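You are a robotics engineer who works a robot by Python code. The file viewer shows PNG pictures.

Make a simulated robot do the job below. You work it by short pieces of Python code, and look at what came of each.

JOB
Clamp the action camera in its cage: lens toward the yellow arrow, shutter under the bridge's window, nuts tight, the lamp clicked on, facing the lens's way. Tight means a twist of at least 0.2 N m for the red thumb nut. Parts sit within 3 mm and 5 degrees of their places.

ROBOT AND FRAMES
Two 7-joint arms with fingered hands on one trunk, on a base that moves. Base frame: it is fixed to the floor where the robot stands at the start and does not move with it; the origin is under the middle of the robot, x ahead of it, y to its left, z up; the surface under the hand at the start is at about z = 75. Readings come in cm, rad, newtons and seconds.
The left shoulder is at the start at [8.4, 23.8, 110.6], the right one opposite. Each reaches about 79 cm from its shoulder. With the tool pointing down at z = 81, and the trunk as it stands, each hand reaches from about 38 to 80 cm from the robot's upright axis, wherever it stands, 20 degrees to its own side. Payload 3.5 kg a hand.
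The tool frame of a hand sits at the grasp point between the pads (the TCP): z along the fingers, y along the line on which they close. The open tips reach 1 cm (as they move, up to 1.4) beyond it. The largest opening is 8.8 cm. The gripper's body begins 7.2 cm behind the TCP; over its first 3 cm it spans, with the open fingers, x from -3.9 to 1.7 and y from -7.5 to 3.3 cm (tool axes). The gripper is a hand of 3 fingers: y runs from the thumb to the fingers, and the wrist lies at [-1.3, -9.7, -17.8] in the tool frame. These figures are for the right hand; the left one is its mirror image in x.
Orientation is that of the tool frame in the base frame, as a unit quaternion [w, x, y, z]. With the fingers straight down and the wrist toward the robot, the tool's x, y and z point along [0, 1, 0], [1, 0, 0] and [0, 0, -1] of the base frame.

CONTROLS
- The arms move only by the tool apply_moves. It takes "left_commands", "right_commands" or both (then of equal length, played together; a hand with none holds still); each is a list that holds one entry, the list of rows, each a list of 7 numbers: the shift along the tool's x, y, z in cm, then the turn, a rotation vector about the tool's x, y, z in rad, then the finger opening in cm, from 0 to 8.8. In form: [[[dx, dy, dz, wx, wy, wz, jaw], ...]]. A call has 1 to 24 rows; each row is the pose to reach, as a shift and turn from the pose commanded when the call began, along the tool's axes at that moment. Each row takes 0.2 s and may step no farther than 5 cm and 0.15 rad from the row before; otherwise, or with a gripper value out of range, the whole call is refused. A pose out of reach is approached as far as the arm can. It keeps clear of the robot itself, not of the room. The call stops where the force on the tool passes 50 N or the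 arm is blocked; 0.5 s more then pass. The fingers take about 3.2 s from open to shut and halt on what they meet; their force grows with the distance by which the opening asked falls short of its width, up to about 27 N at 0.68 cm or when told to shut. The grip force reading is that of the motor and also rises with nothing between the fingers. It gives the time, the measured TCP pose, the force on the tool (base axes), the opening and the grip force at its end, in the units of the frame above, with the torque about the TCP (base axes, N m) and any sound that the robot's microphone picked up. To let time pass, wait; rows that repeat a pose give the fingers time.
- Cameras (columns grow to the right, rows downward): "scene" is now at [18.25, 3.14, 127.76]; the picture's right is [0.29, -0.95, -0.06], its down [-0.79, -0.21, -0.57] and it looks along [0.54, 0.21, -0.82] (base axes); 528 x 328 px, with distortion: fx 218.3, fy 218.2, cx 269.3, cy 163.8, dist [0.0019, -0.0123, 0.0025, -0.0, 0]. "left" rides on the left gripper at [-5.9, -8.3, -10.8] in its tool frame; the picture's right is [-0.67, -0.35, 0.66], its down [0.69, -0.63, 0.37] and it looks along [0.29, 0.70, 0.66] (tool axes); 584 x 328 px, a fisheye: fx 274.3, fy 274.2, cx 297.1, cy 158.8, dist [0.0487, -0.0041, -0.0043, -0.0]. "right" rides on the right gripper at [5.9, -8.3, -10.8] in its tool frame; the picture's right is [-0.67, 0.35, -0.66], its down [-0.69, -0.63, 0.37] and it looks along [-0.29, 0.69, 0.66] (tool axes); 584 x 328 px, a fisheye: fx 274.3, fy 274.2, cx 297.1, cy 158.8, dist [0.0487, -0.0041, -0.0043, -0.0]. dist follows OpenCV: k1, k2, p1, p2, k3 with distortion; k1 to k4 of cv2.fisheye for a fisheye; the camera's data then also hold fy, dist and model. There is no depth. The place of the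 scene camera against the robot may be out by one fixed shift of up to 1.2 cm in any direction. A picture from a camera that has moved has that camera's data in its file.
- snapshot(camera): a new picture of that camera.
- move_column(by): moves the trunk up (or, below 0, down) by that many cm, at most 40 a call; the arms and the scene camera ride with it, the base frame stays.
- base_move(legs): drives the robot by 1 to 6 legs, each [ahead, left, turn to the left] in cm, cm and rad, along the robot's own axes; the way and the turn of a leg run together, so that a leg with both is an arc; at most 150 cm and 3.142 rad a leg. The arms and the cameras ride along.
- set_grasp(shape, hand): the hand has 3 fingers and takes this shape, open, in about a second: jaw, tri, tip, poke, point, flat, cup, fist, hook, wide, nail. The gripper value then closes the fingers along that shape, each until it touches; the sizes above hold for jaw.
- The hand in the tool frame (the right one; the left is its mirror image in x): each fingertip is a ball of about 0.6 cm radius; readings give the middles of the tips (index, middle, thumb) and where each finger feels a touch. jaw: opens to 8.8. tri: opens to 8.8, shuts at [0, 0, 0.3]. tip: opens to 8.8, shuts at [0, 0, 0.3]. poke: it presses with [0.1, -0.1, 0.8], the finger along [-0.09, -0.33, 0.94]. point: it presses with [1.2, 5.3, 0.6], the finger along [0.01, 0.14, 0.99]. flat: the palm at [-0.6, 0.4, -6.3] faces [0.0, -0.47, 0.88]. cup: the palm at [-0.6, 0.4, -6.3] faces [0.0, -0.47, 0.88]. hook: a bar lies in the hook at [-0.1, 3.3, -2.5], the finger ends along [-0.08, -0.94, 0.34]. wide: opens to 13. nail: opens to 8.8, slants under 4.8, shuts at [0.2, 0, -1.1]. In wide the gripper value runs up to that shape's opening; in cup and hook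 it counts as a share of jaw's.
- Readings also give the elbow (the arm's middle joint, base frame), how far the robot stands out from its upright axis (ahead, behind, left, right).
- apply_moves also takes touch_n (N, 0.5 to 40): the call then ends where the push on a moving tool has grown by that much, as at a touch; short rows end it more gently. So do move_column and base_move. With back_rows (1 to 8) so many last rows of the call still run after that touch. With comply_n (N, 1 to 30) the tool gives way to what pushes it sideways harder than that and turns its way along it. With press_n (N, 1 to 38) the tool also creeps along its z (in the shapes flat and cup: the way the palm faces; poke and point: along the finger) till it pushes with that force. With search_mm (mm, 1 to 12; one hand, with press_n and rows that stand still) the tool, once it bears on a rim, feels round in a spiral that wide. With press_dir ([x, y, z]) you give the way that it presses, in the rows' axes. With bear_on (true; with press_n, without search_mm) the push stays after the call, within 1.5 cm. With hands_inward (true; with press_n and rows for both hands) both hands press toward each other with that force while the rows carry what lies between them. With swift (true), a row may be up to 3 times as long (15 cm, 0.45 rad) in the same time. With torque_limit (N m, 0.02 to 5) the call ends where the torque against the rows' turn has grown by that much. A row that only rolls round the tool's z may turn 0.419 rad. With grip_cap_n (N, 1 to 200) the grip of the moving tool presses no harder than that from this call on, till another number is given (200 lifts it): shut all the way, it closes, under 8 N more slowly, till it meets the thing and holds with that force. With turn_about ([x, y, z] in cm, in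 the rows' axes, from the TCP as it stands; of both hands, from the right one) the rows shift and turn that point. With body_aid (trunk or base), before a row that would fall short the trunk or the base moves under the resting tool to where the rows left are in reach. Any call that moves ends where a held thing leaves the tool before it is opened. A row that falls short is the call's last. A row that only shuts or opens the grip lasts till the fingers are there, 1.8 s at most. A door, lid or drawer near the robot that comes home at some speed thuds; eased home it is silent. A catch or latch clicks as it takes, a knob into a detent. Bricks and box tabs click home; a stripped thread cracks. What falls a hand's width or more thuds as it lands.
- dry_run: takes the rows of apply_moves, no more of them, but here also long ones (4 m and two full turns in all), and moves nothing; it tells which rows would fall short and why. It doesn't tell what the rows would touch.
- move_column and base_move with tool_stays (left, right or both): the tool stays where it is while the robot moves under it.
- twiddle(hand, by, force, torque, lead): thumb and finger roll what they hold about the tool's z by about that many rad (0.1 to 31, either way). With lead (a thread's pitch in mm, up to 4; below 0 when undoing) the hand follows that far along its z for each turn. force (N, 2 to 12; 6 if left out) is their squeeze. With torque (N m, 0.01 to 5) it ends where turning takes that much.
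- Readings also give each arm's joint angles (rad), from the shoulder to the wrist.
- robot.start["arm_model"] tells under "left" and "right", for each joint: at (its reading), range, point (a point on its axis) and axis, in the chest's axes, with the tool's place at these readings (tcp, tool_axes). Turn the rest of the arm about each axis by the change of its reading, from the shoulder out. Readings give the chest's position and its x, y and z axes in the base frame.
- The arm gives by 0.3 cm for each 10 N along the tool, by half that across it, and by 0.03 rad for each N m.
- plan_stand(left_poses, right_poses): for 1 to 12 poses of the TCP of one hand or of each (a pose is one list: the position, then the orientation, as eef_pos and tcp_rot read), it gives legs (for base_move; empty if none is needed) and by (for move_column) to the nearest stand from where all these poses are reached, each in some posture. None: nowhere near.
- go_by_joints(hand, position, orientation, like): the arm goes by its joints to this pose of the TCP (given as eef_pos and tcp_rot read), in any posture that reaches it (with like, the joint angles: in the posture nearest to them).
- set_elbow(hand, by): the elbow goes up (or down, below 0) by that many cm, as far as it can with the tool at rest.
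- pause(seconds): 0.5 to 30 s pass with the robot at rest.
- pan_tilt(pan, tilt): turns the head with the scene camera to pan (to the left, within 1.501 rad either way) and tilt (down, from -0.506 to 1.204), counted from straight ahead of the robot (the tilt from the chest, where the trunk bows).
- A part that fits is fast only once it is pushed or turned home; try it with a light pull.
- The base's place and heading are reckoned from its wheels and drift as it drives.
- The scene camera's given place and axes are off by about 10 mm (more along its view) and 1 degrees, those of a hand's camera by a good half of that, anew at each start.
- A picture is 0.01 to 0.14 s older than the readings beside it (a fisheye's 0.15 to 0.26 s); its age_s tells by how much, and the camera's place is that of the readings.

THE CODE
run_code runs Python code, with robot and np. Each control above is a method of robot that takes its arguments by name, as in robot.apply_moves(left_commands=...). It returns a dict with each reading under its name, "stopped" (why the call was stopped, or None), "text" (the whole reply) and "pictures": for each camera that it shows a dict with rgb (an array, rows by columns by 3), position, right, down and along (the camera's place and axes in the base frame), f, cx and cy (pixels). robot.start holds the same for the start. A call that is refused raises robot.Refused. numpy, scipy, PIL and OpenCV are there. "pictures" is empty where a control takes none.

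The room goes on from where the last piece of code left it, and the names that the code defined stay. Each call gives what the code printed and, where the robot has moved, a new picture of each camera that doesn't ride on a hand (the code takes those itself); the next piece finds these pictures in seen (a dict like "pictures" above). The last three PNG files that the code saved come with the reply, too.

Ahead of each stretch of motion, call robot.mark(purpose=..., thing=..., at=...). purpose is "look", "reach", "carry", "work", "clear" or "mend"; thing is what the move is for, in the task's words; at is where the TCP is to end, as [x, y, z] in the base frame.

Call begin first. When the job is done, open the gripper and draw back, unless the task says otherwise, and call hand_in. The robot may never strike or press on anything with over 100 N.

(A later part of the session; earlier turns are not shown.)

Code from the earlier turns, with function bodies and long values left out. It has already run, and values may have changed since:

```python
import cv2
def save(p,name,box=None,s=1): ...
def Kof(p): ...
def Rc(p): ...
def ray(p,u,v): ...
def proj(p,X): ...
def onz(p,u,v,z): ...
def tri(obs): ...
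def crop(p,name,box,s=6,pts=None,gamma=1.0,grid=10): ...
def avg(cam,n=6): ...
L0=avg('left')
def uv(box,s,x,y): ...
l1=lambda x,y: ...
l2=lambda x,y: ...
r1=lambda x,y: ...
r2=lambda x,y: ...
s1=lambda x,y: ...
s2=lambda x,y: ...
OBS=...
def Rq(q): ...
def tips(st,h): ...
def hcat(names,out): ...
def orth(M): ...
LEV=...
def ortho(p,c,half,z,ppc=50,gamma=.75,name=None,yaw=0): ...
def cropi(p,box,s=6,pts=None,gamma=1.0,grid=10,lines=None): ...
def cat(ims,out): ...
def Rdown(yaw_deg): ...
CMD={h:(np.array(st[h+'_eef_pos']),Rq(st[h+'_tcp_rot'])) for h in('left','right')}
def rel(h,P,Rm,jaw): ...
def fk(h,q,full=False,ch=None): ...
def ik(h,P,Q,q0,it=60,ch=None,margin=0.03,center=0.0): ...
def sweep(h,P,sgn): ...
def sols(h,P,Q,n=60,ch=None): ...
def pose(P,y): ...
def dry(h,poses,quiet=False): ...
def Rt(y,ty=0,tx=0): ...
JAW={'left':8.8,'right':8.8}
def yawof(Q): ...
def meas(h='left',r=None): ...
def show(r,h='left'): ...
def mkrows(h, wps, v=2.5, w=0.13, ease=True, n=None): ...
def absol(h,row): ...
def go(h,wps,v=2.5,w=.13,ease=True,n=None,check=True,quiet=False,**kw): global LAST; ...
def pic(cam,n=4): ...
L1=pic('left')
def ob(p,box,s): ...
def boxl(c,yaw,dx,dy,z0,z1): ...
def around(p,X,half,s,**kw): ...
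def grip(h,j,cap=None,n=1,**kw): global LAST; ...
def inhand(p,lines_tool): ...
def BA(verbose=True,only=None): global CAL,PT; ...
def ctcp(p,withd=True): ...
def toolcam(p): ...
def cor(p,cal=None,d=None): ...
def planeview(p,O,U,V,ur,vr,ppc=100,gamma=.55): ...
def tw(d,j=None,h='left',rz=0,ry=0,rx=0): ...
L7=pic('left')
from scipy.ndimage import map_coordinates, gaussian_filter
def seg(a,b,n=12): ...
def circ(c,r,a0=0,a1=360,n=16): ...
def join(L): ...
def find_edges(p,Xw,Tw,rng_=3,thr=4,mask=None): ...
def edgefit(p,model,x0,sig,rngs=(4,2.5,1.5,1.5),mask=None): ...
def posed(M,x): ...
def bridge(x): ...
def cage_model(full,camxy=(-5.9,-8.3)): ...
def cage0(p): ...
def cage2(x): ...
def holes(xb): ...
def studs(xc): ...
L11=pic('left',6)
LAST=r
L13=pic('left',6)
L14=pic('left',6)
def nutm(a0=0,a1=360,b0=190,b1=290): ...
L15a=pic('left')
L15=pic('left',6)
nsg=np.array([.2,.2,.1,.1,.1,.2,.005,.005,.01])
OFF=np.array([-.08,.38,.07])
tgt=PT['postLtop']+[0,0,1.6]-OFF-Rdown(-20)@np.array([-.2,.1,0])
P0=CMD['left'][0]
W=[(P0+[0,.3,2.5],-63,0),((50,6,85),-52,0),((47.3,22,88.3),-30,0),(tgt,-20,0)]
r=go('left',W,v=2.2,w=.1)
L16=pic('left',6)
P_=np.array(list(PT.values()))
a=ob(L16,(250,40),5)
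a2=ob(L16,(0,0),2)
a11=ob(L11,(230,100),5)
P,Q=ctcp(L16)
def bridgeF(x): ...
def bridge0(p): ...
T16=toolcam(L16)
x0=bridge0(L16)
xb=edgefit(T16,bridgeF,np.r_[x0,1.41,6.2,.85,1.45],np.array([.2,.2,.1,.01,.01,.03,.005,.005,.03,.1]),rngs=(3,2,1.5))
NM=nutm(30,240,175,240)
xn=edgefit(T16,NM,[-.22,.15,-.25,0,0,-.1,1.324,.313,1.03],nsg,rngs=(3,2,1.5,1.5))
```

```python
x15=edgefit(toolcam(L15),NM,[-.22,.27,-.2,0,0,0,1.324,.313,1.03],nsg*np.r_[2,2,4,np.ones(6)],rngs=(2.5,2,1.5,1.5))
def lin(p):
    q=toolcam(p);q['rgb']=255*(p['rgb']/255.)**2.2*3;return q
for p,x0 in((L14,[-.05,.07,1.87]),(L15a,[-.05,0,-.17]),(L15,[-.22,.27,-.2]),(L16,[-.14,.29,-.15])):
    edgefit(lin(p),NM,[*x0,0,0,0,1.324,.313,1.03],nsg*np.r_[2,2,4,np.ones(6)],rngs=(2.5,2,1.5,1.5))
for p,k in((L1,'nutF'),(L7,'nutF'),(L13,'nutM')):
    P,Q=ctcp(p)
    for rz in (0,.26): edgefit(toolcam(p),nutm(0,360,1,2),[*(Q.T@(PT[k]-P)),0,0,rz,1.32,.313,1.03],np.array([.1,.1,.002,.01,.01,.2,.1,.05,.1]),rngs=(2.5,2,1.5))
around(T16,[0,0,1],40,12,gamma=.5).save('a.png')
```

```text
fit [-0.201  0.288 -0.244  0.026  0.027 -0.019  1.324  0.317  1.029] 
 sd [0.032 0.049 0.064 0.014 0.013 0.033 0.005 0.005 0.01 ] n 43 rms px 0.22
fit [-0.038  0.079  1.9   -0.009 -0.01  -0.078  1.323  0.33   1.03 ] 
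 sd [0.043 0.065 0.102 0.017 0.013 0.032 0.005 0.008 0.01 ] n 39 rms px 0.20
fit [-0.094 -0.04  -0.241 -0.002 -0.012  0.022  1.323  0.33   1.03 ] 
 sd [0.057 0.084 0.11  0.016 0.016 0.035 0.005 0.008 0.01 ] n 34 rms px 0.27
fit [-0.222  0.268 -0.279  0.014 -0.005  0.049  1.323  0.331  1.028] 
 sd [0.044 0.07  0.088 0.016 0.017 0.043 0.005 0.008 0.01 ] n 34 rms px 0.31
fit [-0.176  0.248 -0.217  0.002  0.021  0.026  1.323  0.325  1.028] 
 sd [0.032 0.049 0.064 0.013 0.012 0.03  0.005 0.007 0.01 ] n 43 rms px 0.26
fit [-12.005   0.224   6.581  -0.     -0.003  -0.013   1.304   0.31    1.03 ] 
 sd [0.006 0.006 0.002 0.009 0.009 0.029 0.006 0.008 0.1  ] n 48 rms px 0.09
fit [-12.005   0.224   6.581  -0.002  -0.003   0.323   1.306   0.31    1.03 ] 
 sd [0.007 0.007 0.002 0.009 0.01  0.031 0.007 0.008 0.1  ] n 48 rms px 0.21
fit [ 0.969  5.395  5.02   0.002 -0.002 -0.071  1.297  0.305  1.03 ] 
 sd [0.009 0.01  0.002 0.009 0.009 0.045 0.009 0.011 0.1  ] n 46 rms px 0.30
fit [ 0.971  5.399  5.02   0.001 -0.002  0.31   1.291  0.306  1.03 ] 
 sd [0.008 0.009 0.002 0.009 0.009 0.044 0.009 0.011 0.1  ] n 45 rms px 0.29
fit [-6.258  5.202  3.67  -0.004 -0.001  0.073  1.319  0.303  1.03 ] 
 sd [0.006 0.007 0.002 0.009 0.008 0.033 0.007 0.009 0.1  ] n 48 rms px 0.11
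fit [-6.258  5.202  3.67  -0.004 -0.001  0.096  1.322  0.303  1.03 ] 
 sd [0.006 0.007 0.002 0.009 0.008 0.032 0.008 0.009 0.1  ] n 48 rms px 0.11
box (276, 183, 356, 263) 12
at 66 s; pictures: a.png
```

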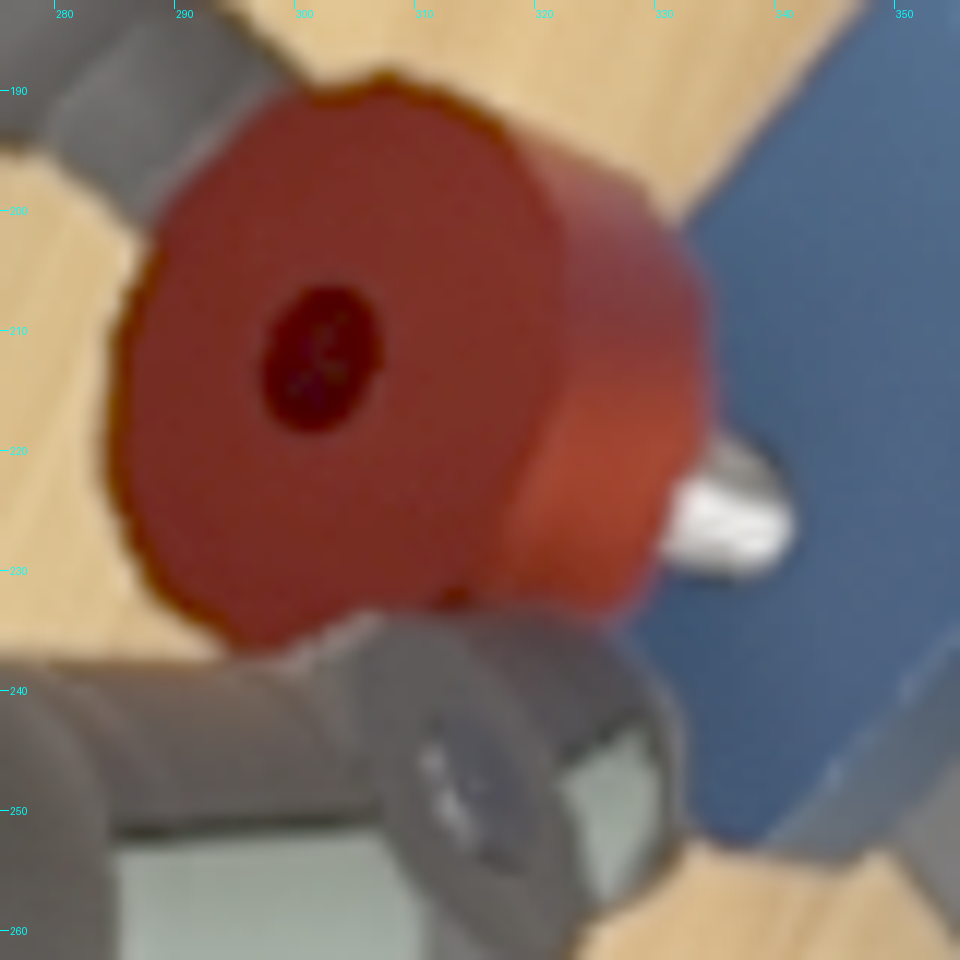

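```python
W=[tw((.11,.14,.35)),tw((.11,.14,1.6))]
robot.mark(purpose='carry',thing='thumb nut',at=W[-1][0].round(2).tolist())
r=go('left',W,v=.1,ease=False,touch_n=1.3)
L17=pic('left',6);T17=toolcam(L17)
nsg=np.array([.4,.4,.4,.1,.1,.2,.003,.01,.01]);ND=[1.305,.315,1.02]
xn=edgefit(T17,NM,[-.22,.16,-.32,0,0,0,*ND],nsg,rngs=(3,2,1.5,1.5))
print('nut bottom',posed((np.array([[0,0,1.03]]),np.zeros((1,3))),xn)[0])
bsg=np.array([.2,.2,.15,.01,.01,.03,.005,.005,.03,.1])
xb=edgefit(T17,bridgeF,np.r_[bridge0(L17),1.41,6.2,.83,1.4],bsg,rngs=(5,3,2,1.5))
print('holes',posed((np.array([[-5,0,0],[5,0,0.]]),np.zeros((2,3))),xb)[0])
cropi(T17,(260,45,490,270),5,np.vstack([NM(xn)[0],bridgeF(xb)[0]]),gamma=.6).save('a.png')
```

```text
17 rows; stopped: stopped in row 14 (left hand): the force on the tool changed by as much as was asked; the commanded pose now lies on the row's line, as far along as the tool got
time: 69.4
left_eef_pos: [46.47, 31.3, 85.71]
left_tcp_rot: [0.001, 0.819, 0.574, 0.0]
left_ft_force: [0.3, 0.3, -0.8]
left_ft_torque: [0.0, 0.02, -0.02]
left_opening: 2.12
left_finger_force: 2.2
left_shape: tip
left_fingertips: [[0.01, 1.69, 0.32], [0.72, -0.31, -4.47], [-0.03, -1.66, 0.17]]
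left_touch: [[-0.03, 1.36, 0.38], -, [-0.16, -1.19, 0.16]]
left_joint angles: [1.101, 1.478, -1.506, 1.988, 0.939, -0.576, 1.061]
left_elbow: [18.72, 51.14, 119.02]
left joints allow a turn about the tool's z of: [0.175, -1.396]
robot x, y, heading: [-0.57, -0.08, 0.005]
chest position: [0.53, 0.02, 118.13]
stopped in row 14 (left hand): the force on the tool changed by as much as was asked; the commanded pose now lies on the row's line, as far along as the tool got
yaw -19.95 z axis [ 0.001 -0.002 -1.   ] cmd [46.47 31.3  85.71] -19.95
fit [-0.298  0.106 -0.393  0.025  0.037  0.004  1.305  0.321  1.023] 
 sd [0.031 0.049 0.064 0.013 0.011 0.031 0.003 0.006 0.01 ] n 45 rms px 0.26
nut bottom [[-0.259  0.08   0.636]]
fit [-5.149  0.927  1.962 -0.003 -0.008  2.972  1.411  6.201  0.836  1.358] 
 sd [0.016 0.038 0.052 0.007 0.009 0.003 0.005 0.005 0.018 0.022] n 78 rms px 0.30
holes [[ -0.221   0.082   1.968]
 [-10.077   1.772   1.956]]
at 69 s; pictures: scene, a.png
```

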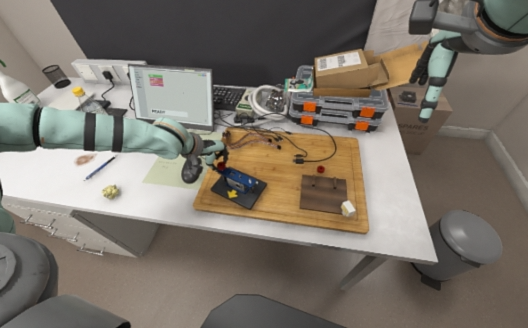

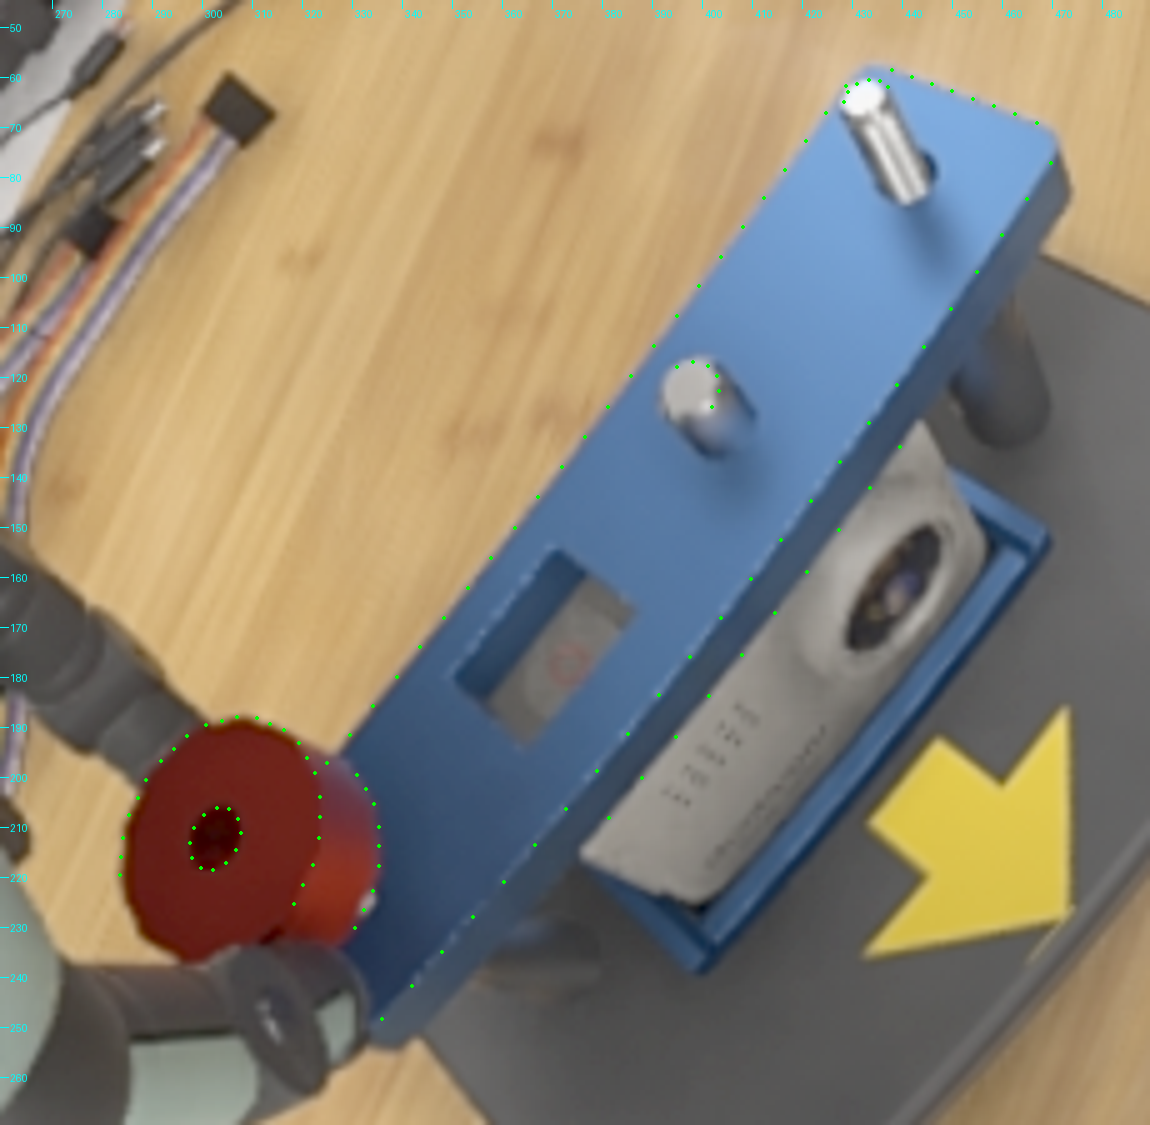

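```python
robot.mark(purpose='work',thing='thumb nut',at=CMD['left'][0].round(2).tolist())
def twid(**kw):
    global LAST
    r=robot.twiddle(hand='left',**kw);LAST=r;CMD['left']=meas('left');JAW['left']=r['left_opening'];show(r);return r
def nutlook(x0=(-.22,.12,-.3),left=True,name='a.png'):
    p=pic('left',6);T_=toolcam(p)
    best=None
    xn=edgefit(T_,NM,[*x0,0,0,0,*ND],nsg,rngs=(5,3,2,1.5,1.5))
    xb=edgefit(T_,bridgeF,np.r_[bridge0(p),1.41,6.2,.83,1.4],bsg,rngs=(5,3,2,1.5))
    H=posed((np.array([[-5,0,0],[5,0,0.]]),np.zeros((2,3))),xb)[0]; print('holes',H,'gap',H[0 if left else 1][2]-xn[2]-1.02)
    cropi(T_,(260,45,490,290),4,np.vstack([NM(xn)[0],bridgeF(xb)[0]]),gamma=.6).save(name)
    return p,xn,xb
r=twid(by=3.1,force=5,torque=.1,lead=1.0)
L18,xn,xb=nutlook()
```

```text
time: 82.2
left_eef_pos: [46.46, 31.27, 85.66]
left_tcp_rot: [0.001, 0.819, 0.574, 0.0]
left_ft_force: [0.0, 0.1, -0.8]
left_ft_torque: [-0.02, 0.02, 0.03]
left_opening: 3.06
left_finger_force: 0.0
left_shape: tip
left_fingertips: [[0.01, 2.13, 0.38], [0.7, -0.22, -3.96], [0.03, -2.1, 0.26]]
left_joint angles: [1.1, 1.478, -1.506, 1.988, 0.935, -0.576, 1.063]
left_elbow: [18.72, 51.14, 119.02]
robot x, y, heading: [-0.57, -0.08, 0.005]
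chest position: [0.52, 0.01, 118.13]
fingers rolled: 3.089
strokes: 6
yaw -19.95 z axis [ 0.001 -0.002 -1.   ] cmd [46.46 31.27 85.66] -19.95
fit [-0.128  0.188  0.19  -0.     0.001 -0.128  1.305  0.32   1.018] 
 sd [0.03  0.048 0.064 0.013 0.011 0.028 0.003 0.007 0.01 ] n 45 rms px 0.20
fit [-5.118  0.943  1.926 -0.002 -0.007  2.971  1.411  6.201  0.831  1.358] 
 sd [0.016 0.038 0.052 0.007 0.009 0.003 0.005 0.005 0.018 0.023] n 78 rms px 0.31
holes [[ -0.19    0.095   1.931]
 [-10.045   1.79    1.921]] gap 0.7211786448442186
at 82 s; pictures: scene, a.png
```

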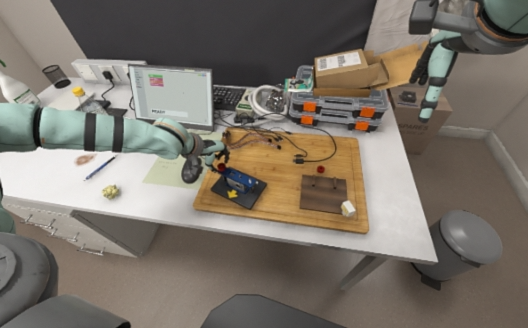

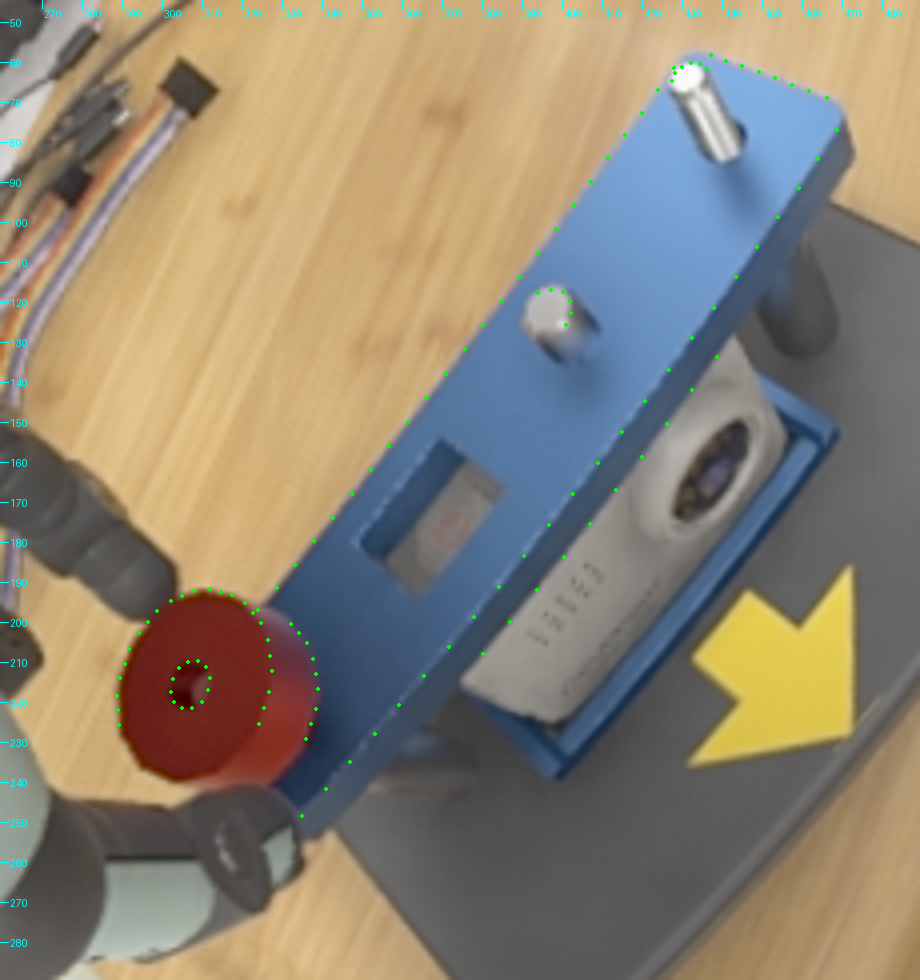

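```python
W=[tw((-.17,.13,.35),3.06)]
robot.mark(purpose='work',thing='thumb nut',at=W[-1][0].round(2).tolist())
r=go('left',W,ease=False,quiet=True)
r=twid(by=15,force=6,torque=.1,lead=1.0)
L19,xn,xb=nutlook((0,0,-.15))
```

```text
time: 134.6
left_eef_pos: [46.69, 31.07, 85.07]
left_tcp_rot: [0.001, 0.819, 0.574, 0.0]
left_ft_force: [0.2, -0.2, 0.5]
left_mean force: [0.2, -0.26, 0.16]
left_ft_torque: [-0.03, 0.0, -0.02]
left_opening: 2.74
left_finger_force: 0.0
left_shape: tip
left_fingertips: [[0.02, 1.89, 0.36], [0.69, -0.2, -4.32], [0.03, -2.24, 0.24]]
left_joint angles: [1.087, 1.461, -1.501, 1.976, 0.916, -0.576, 1.075]
left_elbow: [19.05, 50.85, 118.82]
robot x, y, heading: [-0.57, -0.08, 0.005]
chest position: [0.52, 0.01, 118.13]
fingers rolled: 15.01
strokes: 25
yaw -19.95 z axis [ 0.001 -0.002 -1.   ] cmd [46.69 31.07 85.07] -19.95
fit [ 0.014  0.027 -0.038 -0.025 -0.015  0.019  1.305  0.21   1.02 ] 
 sd [0.03  0.044 0.062 0.015 0.011 0.028 0.003 0.008 0.01 ] n 43 rms px 0.16
fit [-4.987  0.731  1.326  0.    -0.01   2.969  1.411  6.201  0.82   1.342] 
 sd [0.019 0.04  0.053 0.007 0.009 0.003 0.005 0.005 0.018 0.022] n 78 rms px 0.32
holes [[-0.061 -0.126  1.323]
 [-9.913  1.588  1.329]] gap 0.34048653018714603
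at 135 s; pictures: scene, a.png
```

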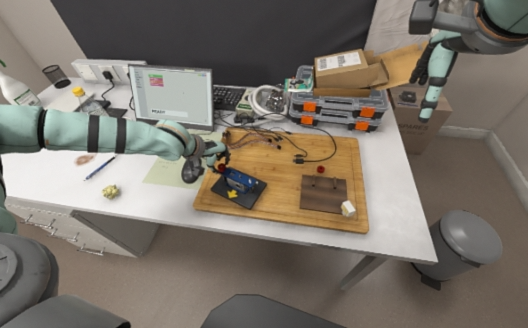

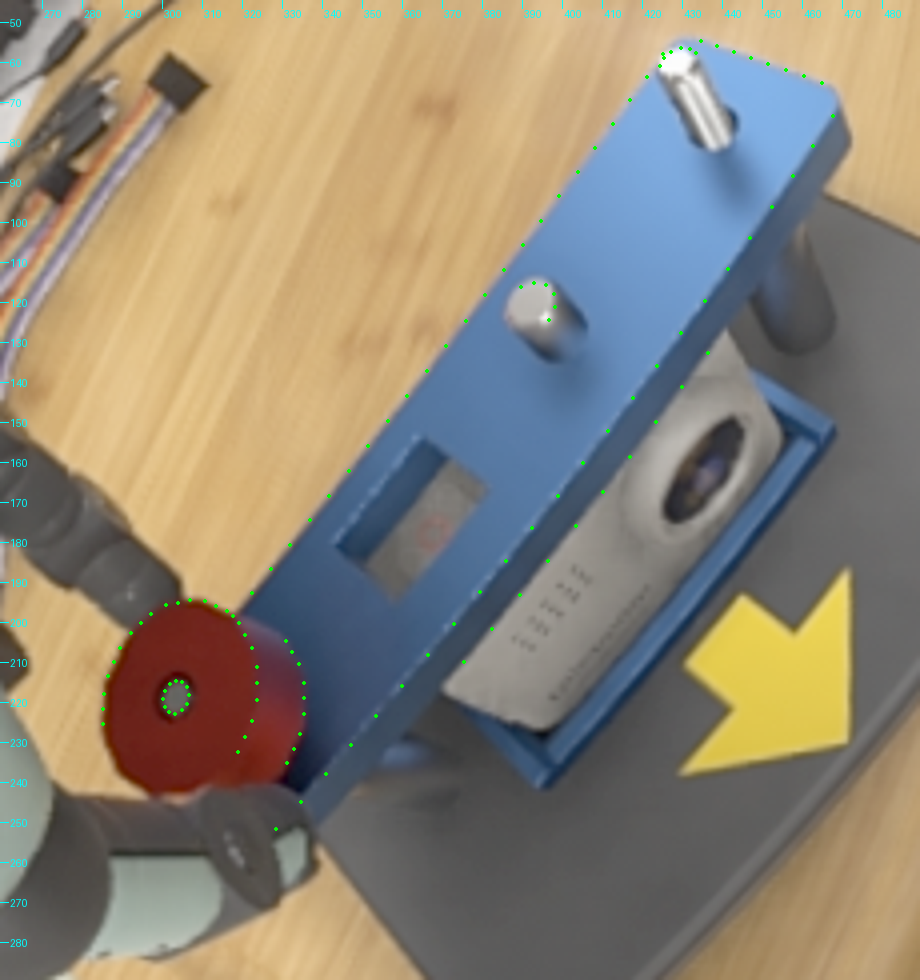

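```python
r=twid(by=17,force=8,torque=.08,lead=1.5)
L20,xn,xb=nutlook((0,0,-.05))
```

```text
time: 162.9
left_eef_pos: [46.67, 31.06, 85.04]
left_tcp_rot: [0.001, 0.819, 0.574, 0.0]
left_ft_force: [0.8, -0.6, 0.1]
left_mean force: [-0.07, 0.06, 0.07]
left_ft_torque: [0.0, 0.02, 0.01]
left_opening: 2.1
left_finger_force: 0.0
left_shape: tip
left_fingertips: [[-0.89, 1.7, 0.46], [0.69, -0.2, -4.32], [0.83, -1.83, 0.34]]
left_joint angles: [1.086, 1.461, -1.499, 1.976, 0.915, -0.576, 1.075]
left_elbow: [19.05, 50.85, 118.82]
robot x, y, heading: [-0.57, -0.08, 0.005]
chest position: [0.52, 0.01, 118.13]
fingers rolled: 7.191
strokes: 13
stopped: the twist at the wrist rose to the torque asked for
yaw -19.95 z axis [ 0.001 -0.002 -1.   ] cmd [46.67 31.06 85.04] -19.95
fit [ 0.     0.025 -0.065  0.002 -0.002 -0.157  1.305  0.217  1.021] 
 sd [0.03  0.045 0.061 0.013 0.011 0.029 0.003 0.008 0.01 ] n 45 rms px 0.19
fit [-4.977  0.721  1.3   -0.003 -0.01   2.979  1.411  6.201  0.83   1.411] 
 sd [0.018 0.04  0.053 0.007 0.009 0.004 0.005 0.005 0.018 0.029] n 78 rms px 0.32
holes [[-0.043 -0.089  1.307]
 [-9.911  1.532  1.292]] gap 0.3524732575454921
at 163 s; pictures: scene, a.png
```

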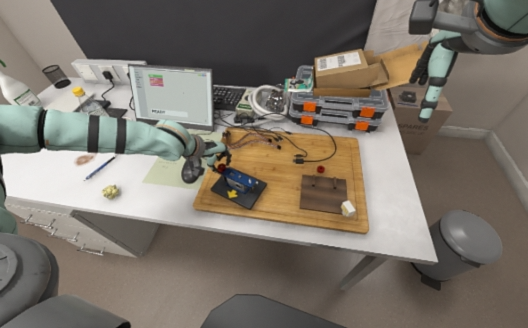

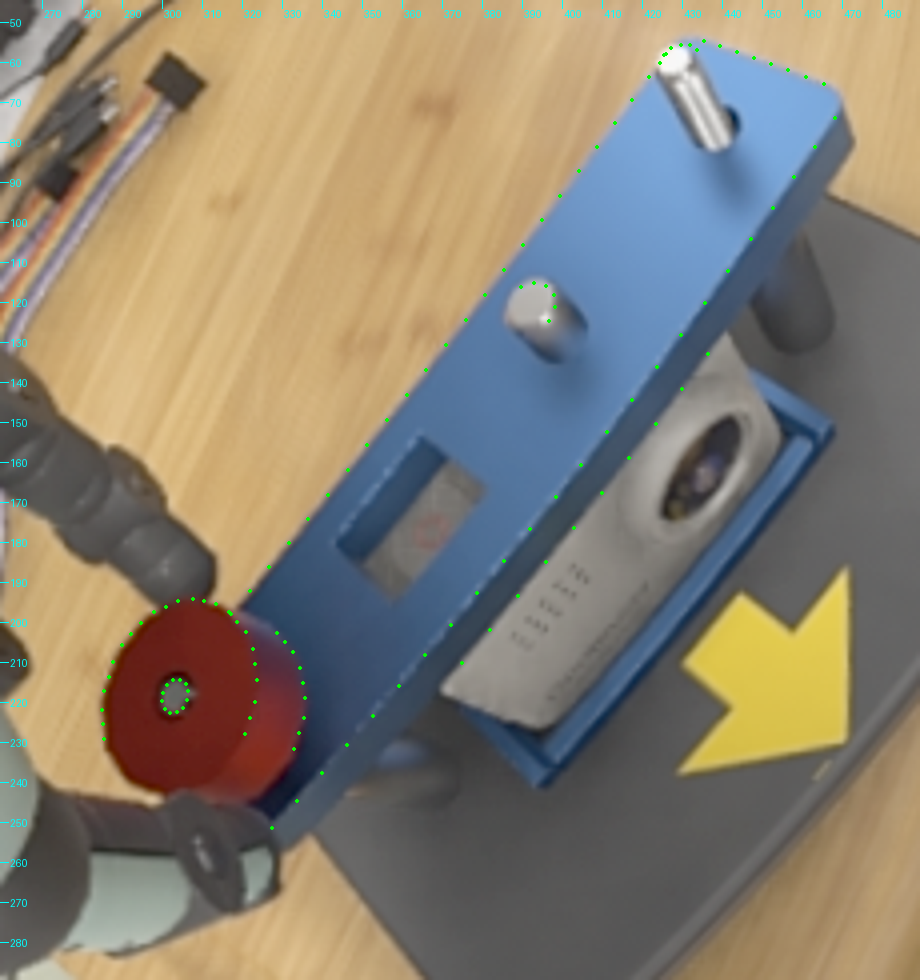

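```python
def oimg(p,c,half,z,ppc=15):
    p=cor(p); n=int(2*half*ppc); a=(np.arange(n)+.5)/ppc-half;U,V=np.meshgrid(a,a)
    m=proj(p,np.stack([(c[0]-V).ravel(),(c[1]-U).ravel(),np.full(n*n,z)],1)).reshape(n,n,2).astype(np.float32)
    g=cv2.remap(p['rgb'].mean(2).astype(np.float32),m[...,0],m[...,1],cv2.INTER_CUBIC); g=np.log(g+5); return gaussian_filter(g,1)-gaussian_filter(g,7)
for pa,pb,c in((L1,L7,(65,-4)),(L1,L7,(67,4)),(L1,L7,(62,-3)),(L1,L0,(66,3)),(L7,L0,(65,-5)),(L7,L13,(52,-8.5))):
    zs=np.arange(76,78.2,.05);s=[np.corrcoef(oimg(pa,c,2.5,z).ravel(),oimg(pb,c,2.5,z).ravel())[0,1] for z in zs];print(c,zs[np.argmax(s)].round(2),max(s).round(2))
print(PT['nutF'],PT['nutM'],PT['mat2'],PT['mat3'],PT['mat1'])
S20=pic('scene',8)
cat([around(L13,PT['nutF'],22,12,gamma=.6),around(L20,CMD['left'][0]-[0,0,.8],40,7,gamma=.45),around(S20,PT['postLtop'],14,19,gamma=.6)],'a.png')
```

```text
code52:4: RuntimeWarning: invalid value encountered in log
  g=cv2.remap(p['rgb'].mean(2).astype(np.float32),m[...,0],m[...,1],cv2.INTER_CUBIC); g=np.log(g+5); return gaussian_filter(g,1)-gaussian_filter(g,7)
(65, -4) 78.0 0.95
(67, 4) 77.15 0.69
(62, -3) 76.95 0.89
(66, 3) 76.95 0.95
(65, -5) 76.8 0.78
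(52, -8.5) 76.85 0.34
[59.911  2.97  78.309] [51.074 -0.877 78.863] [56.132  8.203 77.586] [58.423 -5.402 77.446] [44.149  6.359 77.217]
box (257, 122, 301, 166) 12
box (276, 174, 356, 254) 7
box (207, 152, 235, 180) 19
at 163 s; pictures: a.png
```

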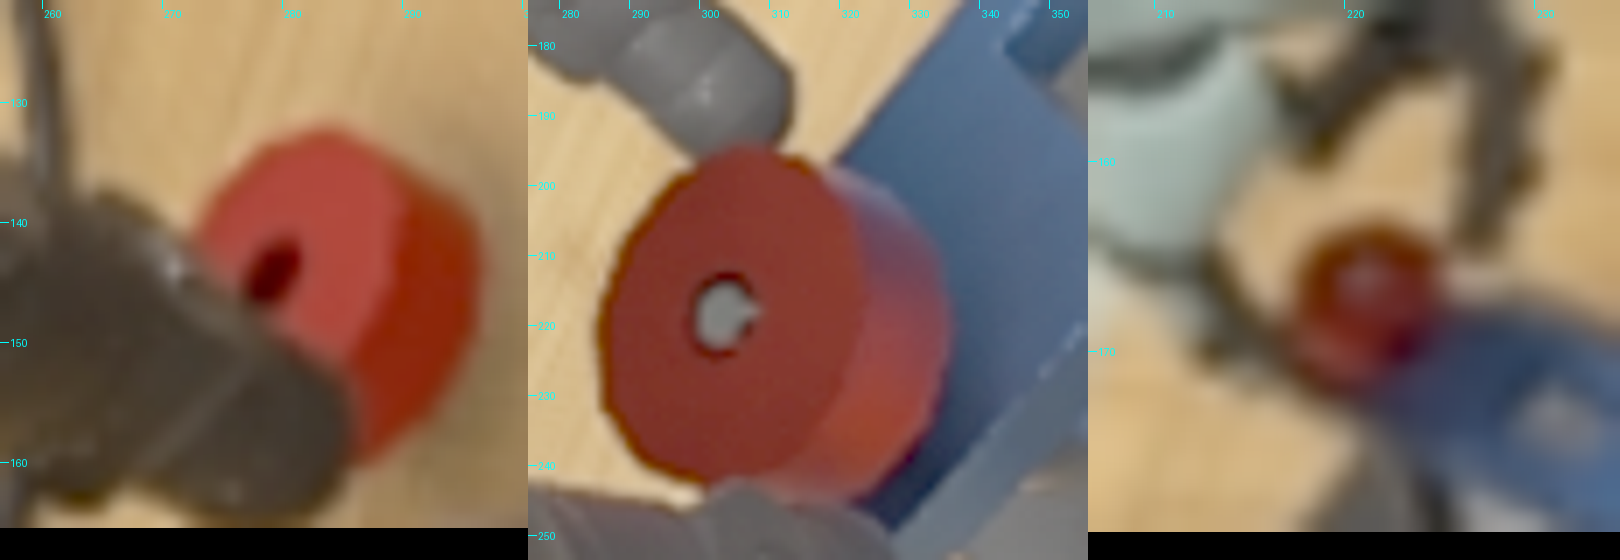

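```python
r=twid(by=.5,force=12,torque=.3,lead=1.5)
L21,xn,xb=nutlook((0,0,-.05))
```

```text
time: 223.1
left_eef_pos: [46.68, 31.07, 85.23]
left_tcp_rot: [0.003, 0.826, 0.564, 0.003]
left_ft_force: [-0.3, 0.3, -1.3]
left_ft_torque: [0.0, -0.02, -0.01]
left_opening: 4.39
left_finger_force: 0.0
left_shape: tip
left_fingertips: [[0.05, 2.77, 0.31], [0.75, -0.29, -3.95], [0.06, -2.84, 0.14]]
left_joint angles: [1.056, 1.464, -1.466, 1.969, 0.934, -0.559, 1.016]
left_elbow: [18.92, 51.19, 118.39]
robot x, y, heading: [-0.57, -0.08, 0.005]
chest position: [0.52, 0.01, 118.13]
fingers rolled: 0.454
strokes: 4
stopped: the twist at the wrist rose to the torque asked for
yaw -21.35 z axis [ 0.008 -0.002 -1.   ] cmd [46.68 31.07 85.23] -21.35
fit [-0.163 -0.077  0.008  0.001 -0.005 -0.042  1.305  0.228  1.02 ] 
 sd [0.033 0.05  0.071 0.015 0.014 0.03  0.003 0.01  0.01 ] n 45 rms px 0.41
fit [-5.109  0.816  1.337 -0.003 -0.02   2.931  1.411  6.2    0.827  1.407] 
 sd [0.018 0.041 0.053 0.007 0.008 0.003 0.005 0.005 0.017 0.022] n 77 rms px 0.31
holes [[-0.219 -0.229  1.34 ]
 [-9.998  1.861  1.334]] gap 0.31166521919990675
at 223 s; pictures: scene, a.png
```

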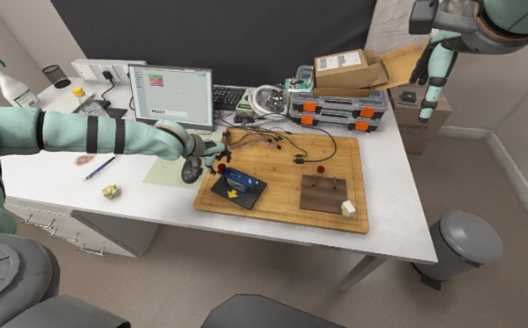

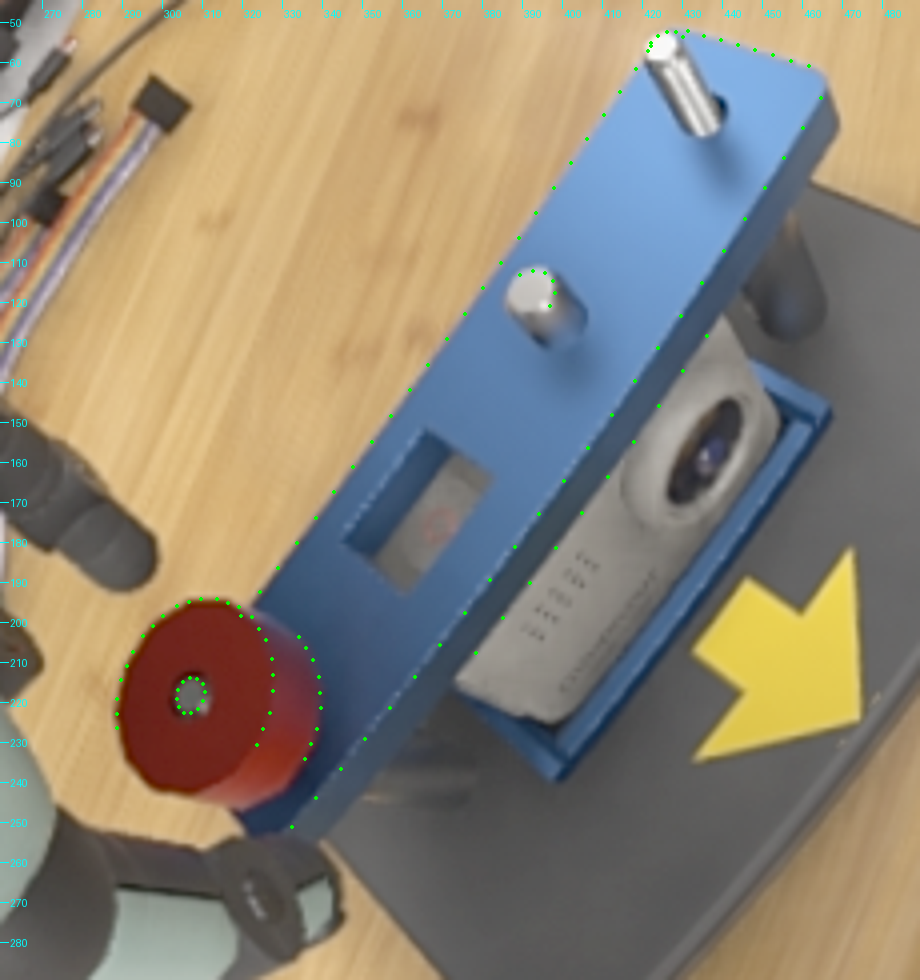

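```python
S21=pic('scene',8);R21=pic('right')
cat([cropi(p,(200,150,275,215),9,gamma=.7,pts=[PT[k] for k in('baseNL','baseNR','baseFR','postRtop','arrow')]) for p in(S20,S21)],'a.png')
cat([cropi(p,(380,40,560,328),3,gamma=.7,pts=[PT[k] for k in('baseNL','baseNR','baseFR','postRtop','arrow')]) for p in(L20,L21)],'b.png')
for p in (L20,L21): print(ctcp(p)[0],yawof(ctcp(p)[1]))
print(r['text'])
# nut F flats
for p in(L1,L7): print(yawof(ctcp(p)[1]))
```

```text
[46.489 31.477 85.055] -19.80738884056182
[46.576 31.513 85.015] -21.143078540705716
time: 223.1
left_eef_pos: [46.68, 31.07, 85.23]
left_tcp_rot: [0.003, 0.826, 0.564, 0.003]
left_ft_force: [-0.3, 0.3, -1.3]
left_ft_torque: [0.0, -0.02, -0.01]
left_opening: 4.39
left_finger_force: 0.0
left_shape: tip
left_fingertips: [[0.05, 2.77, 0.31], [0.75, -0.29, -3.95], [0.06, -2.84, 0.14]]
left_joint angles: [1.056, 1.464, -1.466, 1.969, 0.934, -0.559, 1.016]
left_elbow: [18.92, 51.19, 118.39]
right_eef_pos: [46.19, -8.74, 116.5]
right_tcp_rot: [0.0, 0.706, 0.708, -0.001]
right_ft_force: [-0.5, -0.3, -0.2]
right_ft_torque: [-0.01, 0.0, -0.01]
right_opening: 8.76
right_finger_force: 0.1
right_shape: jaw
right_fingertips: [[0.54, 4.94, 0.13], [-0.87, 4.94, 0.32], [0.01, -5.06, 0.09]]
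right_joint angles: [2.114, 1.072, -1.485, 2.039, -2.178, 1.641, -2.173]
right_elbow: [27.85, -37.89, 136.03]
trunk travel left (down, up): [-25.7, 19.8]
robot x, y, heading: [-0.57, -0.08, 0.005]
stands out: [52.7, 23.0, 58.5, 44.0]
chest position: [0.52, 0.01, 118.13]
chest axes: [[0.9943, -0.0001, -0.1071], [0.0, 1.0, -0.0009], [0.1071, 0.0009, 0.9943]]
head pan, tilt: [0.304, 0.773]
fingers rolled: 0.454
strokes: 4
stopped: the twist at the wrist rose to the torque asked for
-8.430601312360666
8.642473115369372
at 223 s; pictures: a.png, b.png
```

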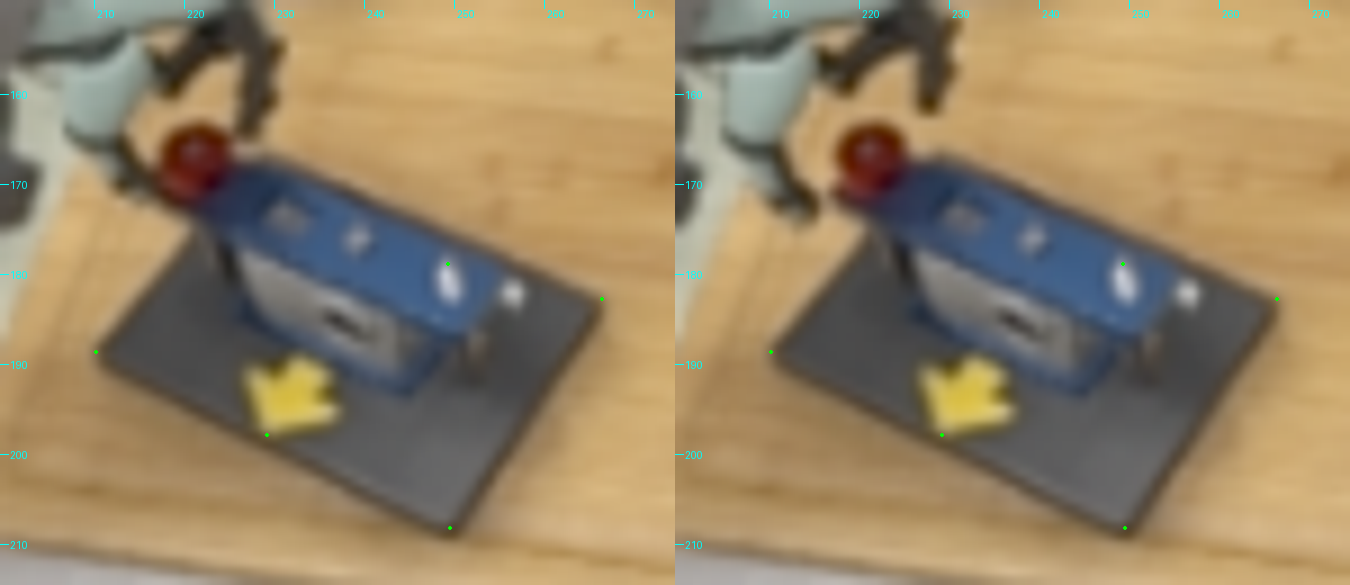

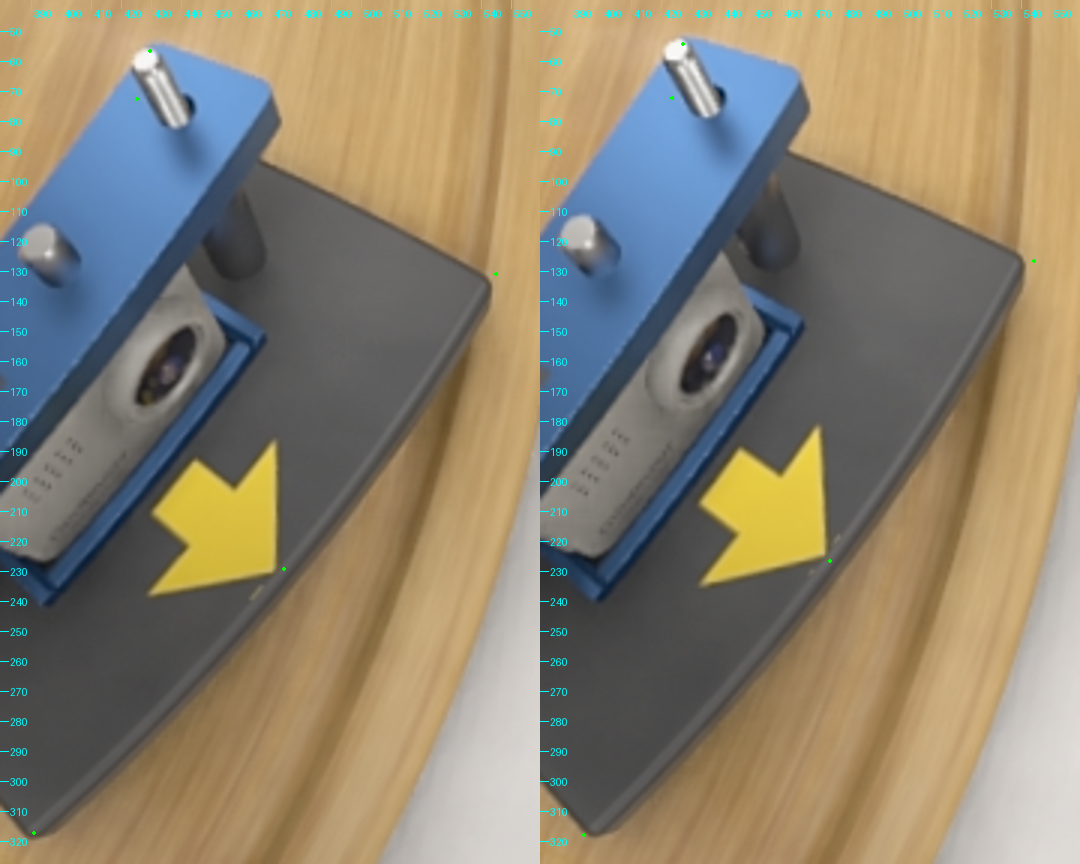

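```python
OFF=np.array([-.04,.32,-.05])
tgt=PT['nutF']+[0,0,1.8]-OFF;P0=CMD['left'][0]
robot.mark(purpose='reach',thing='thumb nut',at=tgt.round(2).tolist())
r=go('left',[(P0+[.1,-.1,2.5],-21.5,4.4),((52,20,88),-28,4.2),((58.8,5,84),-37,4.0),(tgt,-38.3,4.0)],v=2.5)
L22=pic('left',6);T22=toolcam(L22)
P,Q=ctcp(L22);nt=Q.T@(PT['nutF']-P);print(nt)
NF=nutm(0,360,175,275)
xn=edgefit(T22,NF,[*nt,0,0,0,*ND],nsg,rngs=(6,4,3,2,1.5,1.5))
P_=np.array(list(PT.values()))
cropi(L22,(240,0,584,328),3,P_,gamma=.7).save('a.png')
around(T22,nt,40,10,pts=NF(xn)[0],gamma=.6).save('b.png')
```

```text
16 rows; stopped: None
time: 227.5
left_eef_pos: [59.9, 2.69, 80.04]
left_tcp_rot: [-0.002, 0.9, 0.437, 0.0]
left_ft_force: [-0.5, 0.9, -0.9]
left_ft_torque: [-0.03, -0.01, 0.0]
left_opening: 4.04
left_finger_force: 0.2
left_shape: tip
left_fingertips: [[0.09, 2.61, 0.33], [0.75, -0.29, -3.95], [0.01, -2.7, 0.27]]
left_joint angles: [1.328, 0.497, -1.539, 1.117, 1.326, -0.625, 0.618]
left_elbow: [34.79, 28.54, 109.92]
left joints allow a turn about the tool's z of: [0.0, -1.571]
robot x, y, heading: [-0.57, -0.08, 0.005]
chest position: [0.55, -0.03, 118.16]
yaw -38.20 z axis [-0.002  0.004 -1.   ] cmd [59.951  2.65  80.159] -38.30
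[-0.012  0.097  1.711]
fit [ 0.107  0.315  1.895 -0.009  0.006  0.013  1.305  0.32   1.017] 
 sd [0.024 0.032 0.052 0.011 0.011 0.024 0.003 0.007 0.01 ] n 58 rms px 0.16
box (284, 184, 364, 264) 10
at 227 s; pictures: scene, a.png, b.png
```

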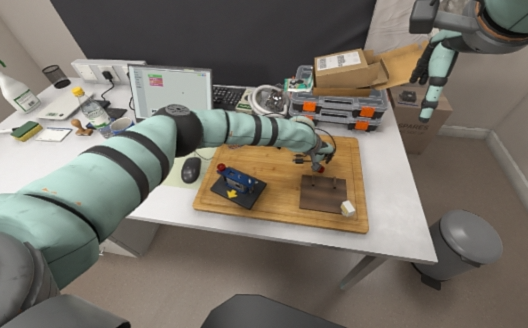

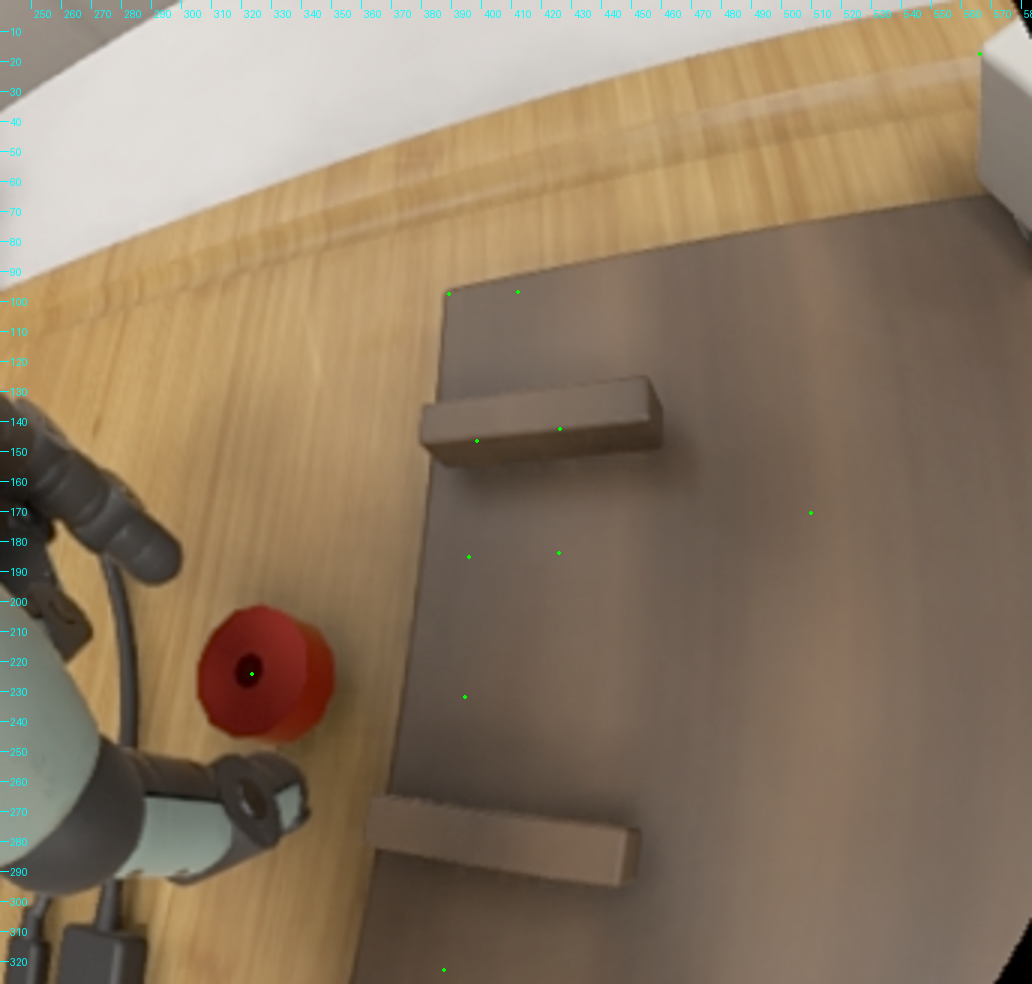

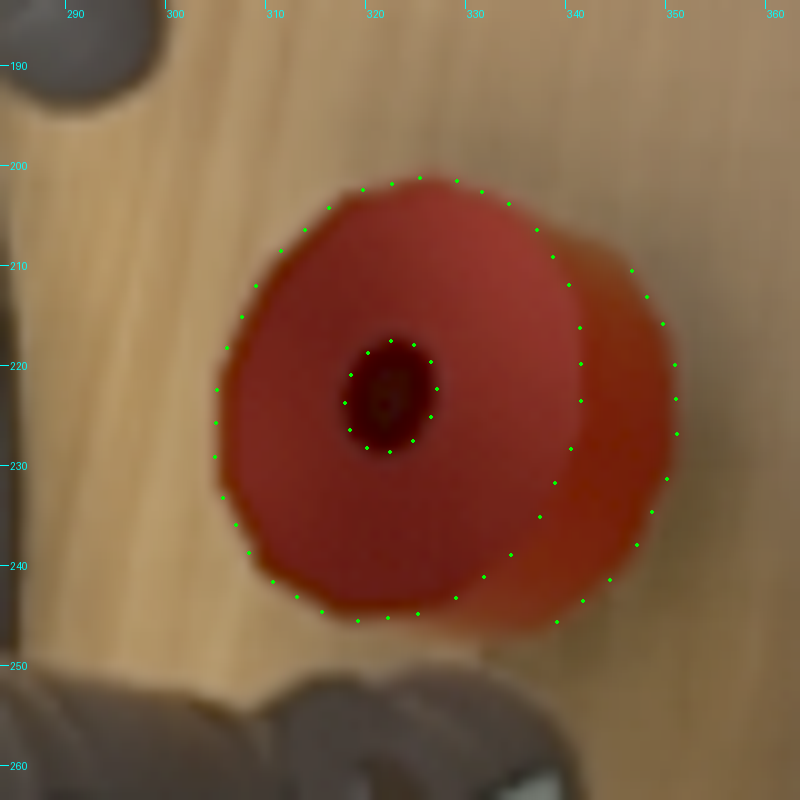

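```python
W=[tw((-.02,.25,1.95),3.4,rz=.7)]
robot.mark(purpose='reach',thing='thumb nut',at=W[-1][0].round(2).tolist())
r=go('left',W,v=.7,quiet=True);print(r['stopped'],r['left_ft_force'],r['left_eef_pos'])
r=grip('left',0,7)
L23=pic('left',6)
xn=edgefit(toolcam(L23),NM,[0.04,0,-.15,0,0,0,*ND],nsg,rngs=(6,4,3,2,1.5,1.5))
around(toolcam(L23),[0,0,0],50,7,pts=NM(xn)[0],gamma=.6).save('b.png')
assert 1.7<r['left_opening']<2.7 and abs(xn[0])<.45
tgt=PT['postRtop']+[0,0,1.9]-OFF-Rdown(-12)@np.array([xn[0],xn[1],0])
P0=CMD['left'][0]
W=[(P0+[-.2,.3,3],-38,0),((54,10,86.3),-28,0),((46.5,19.3,88),-15,0),(tgt,-12,0)]
robot.mark(purpose='carry',thing='thumb nut',at=tgt.round(2).tolist())
r=go('left',W,v=2.2,w=.1)
L24=pic('left',6)
P_=np.array(list(PT.values()))
cropi(L24,(230,130,500,328),5,P_,gamma=.7).save('a.png')
```

```text
None [-0.8, -1.0, 0.7] [60.15, 2.49, 78.13]
stopped None
time: 229.8
left_eef_pos: [60.14, 2.5, 78.13]
left_tcp_rot: [-0.003, 0.903, 0.429, -0.002]
left_ft_force: [-0.6, 0.1, 0.0]
left_mean force: [0.19, -0.07, 0.13]
left_ft_torque: [0.0, -0.01, -0.02]
left_opening: 2.44
left_finger_force: 6.9
left_shape: tip
left_fingertips: [[0.04, 1.63, 0.31], [0.74, -0.25, -4.42], [-0.02, -1.76, 0.2]]
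left_touch: [[0.03, 1.34, 0.25], -, [0.04, -1.27, 0.23]]
left_joint angles: [1.299, 0.449, -1.536, 1.026, 1.372, -0.585, 0.504]
left_elbow: [34.38, 27.4, 108.83]
left joints allow a turn about the tool's z of: [0.0, 0.0]
robot x, y, heading: [-0.57, -0.08, 0.005]
chest position: [0.56, -0.03, 118.16]
yaw -39.18 z axis [-0.006  0.004 -1.   ] cmd [60.135  2.479 78.209] -39.00
fit [ 0.129  0.091 -0.15   0.019  0.023 -0.092  1.305  0.319  1.019] 
 sd [0.03  0.044 0.06  0.013 0.012 0.03  0.003 0.006 0.01 ] n 42 rms px 0.17
box (254, 169, 354, 269) 7
14 rows; stopped: None
time: 233.6
left_eef_pos: [44.55, 21.29, 87.03]
left_tcp_rot: [-0.003, 0.778, 0.628, -0.001]
left_ft_force: [-0.9, -0.2, -1.0]
left_ft_torque: [-0.01, -0.02, 0.0]
left_opening: 2.45
left_finger_force: 7.2
left_shape: tip
left_fingertips: [[0.04, 1.63, 0.31], [0.68, -0.21, -4.82], [-0.02, -1.76, 0.2]]
left_touch: [[0.08, 1.24, 0.39], -, [0.0, -1.28, 0.25]]
left_joint angles: [1.136, 1.276, -1.442, 2.19, 0.869, -1.105, 1.639]
left_elbow: [23.71, 48.24, 116.42]
left joints allow a turn about the tool's z of: [0.524, -1.047]
robot x, y, heading: [-0.57, -0.08, 0.005]
chest position: [0.5, -0.01, 118.01]
yaw -12.18 z axis [-0.005  0.003 -1.   ] cmd [44.53  21.061 87.201] -12.00
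at 234 s; pictures: scene, b.png, a.png
```

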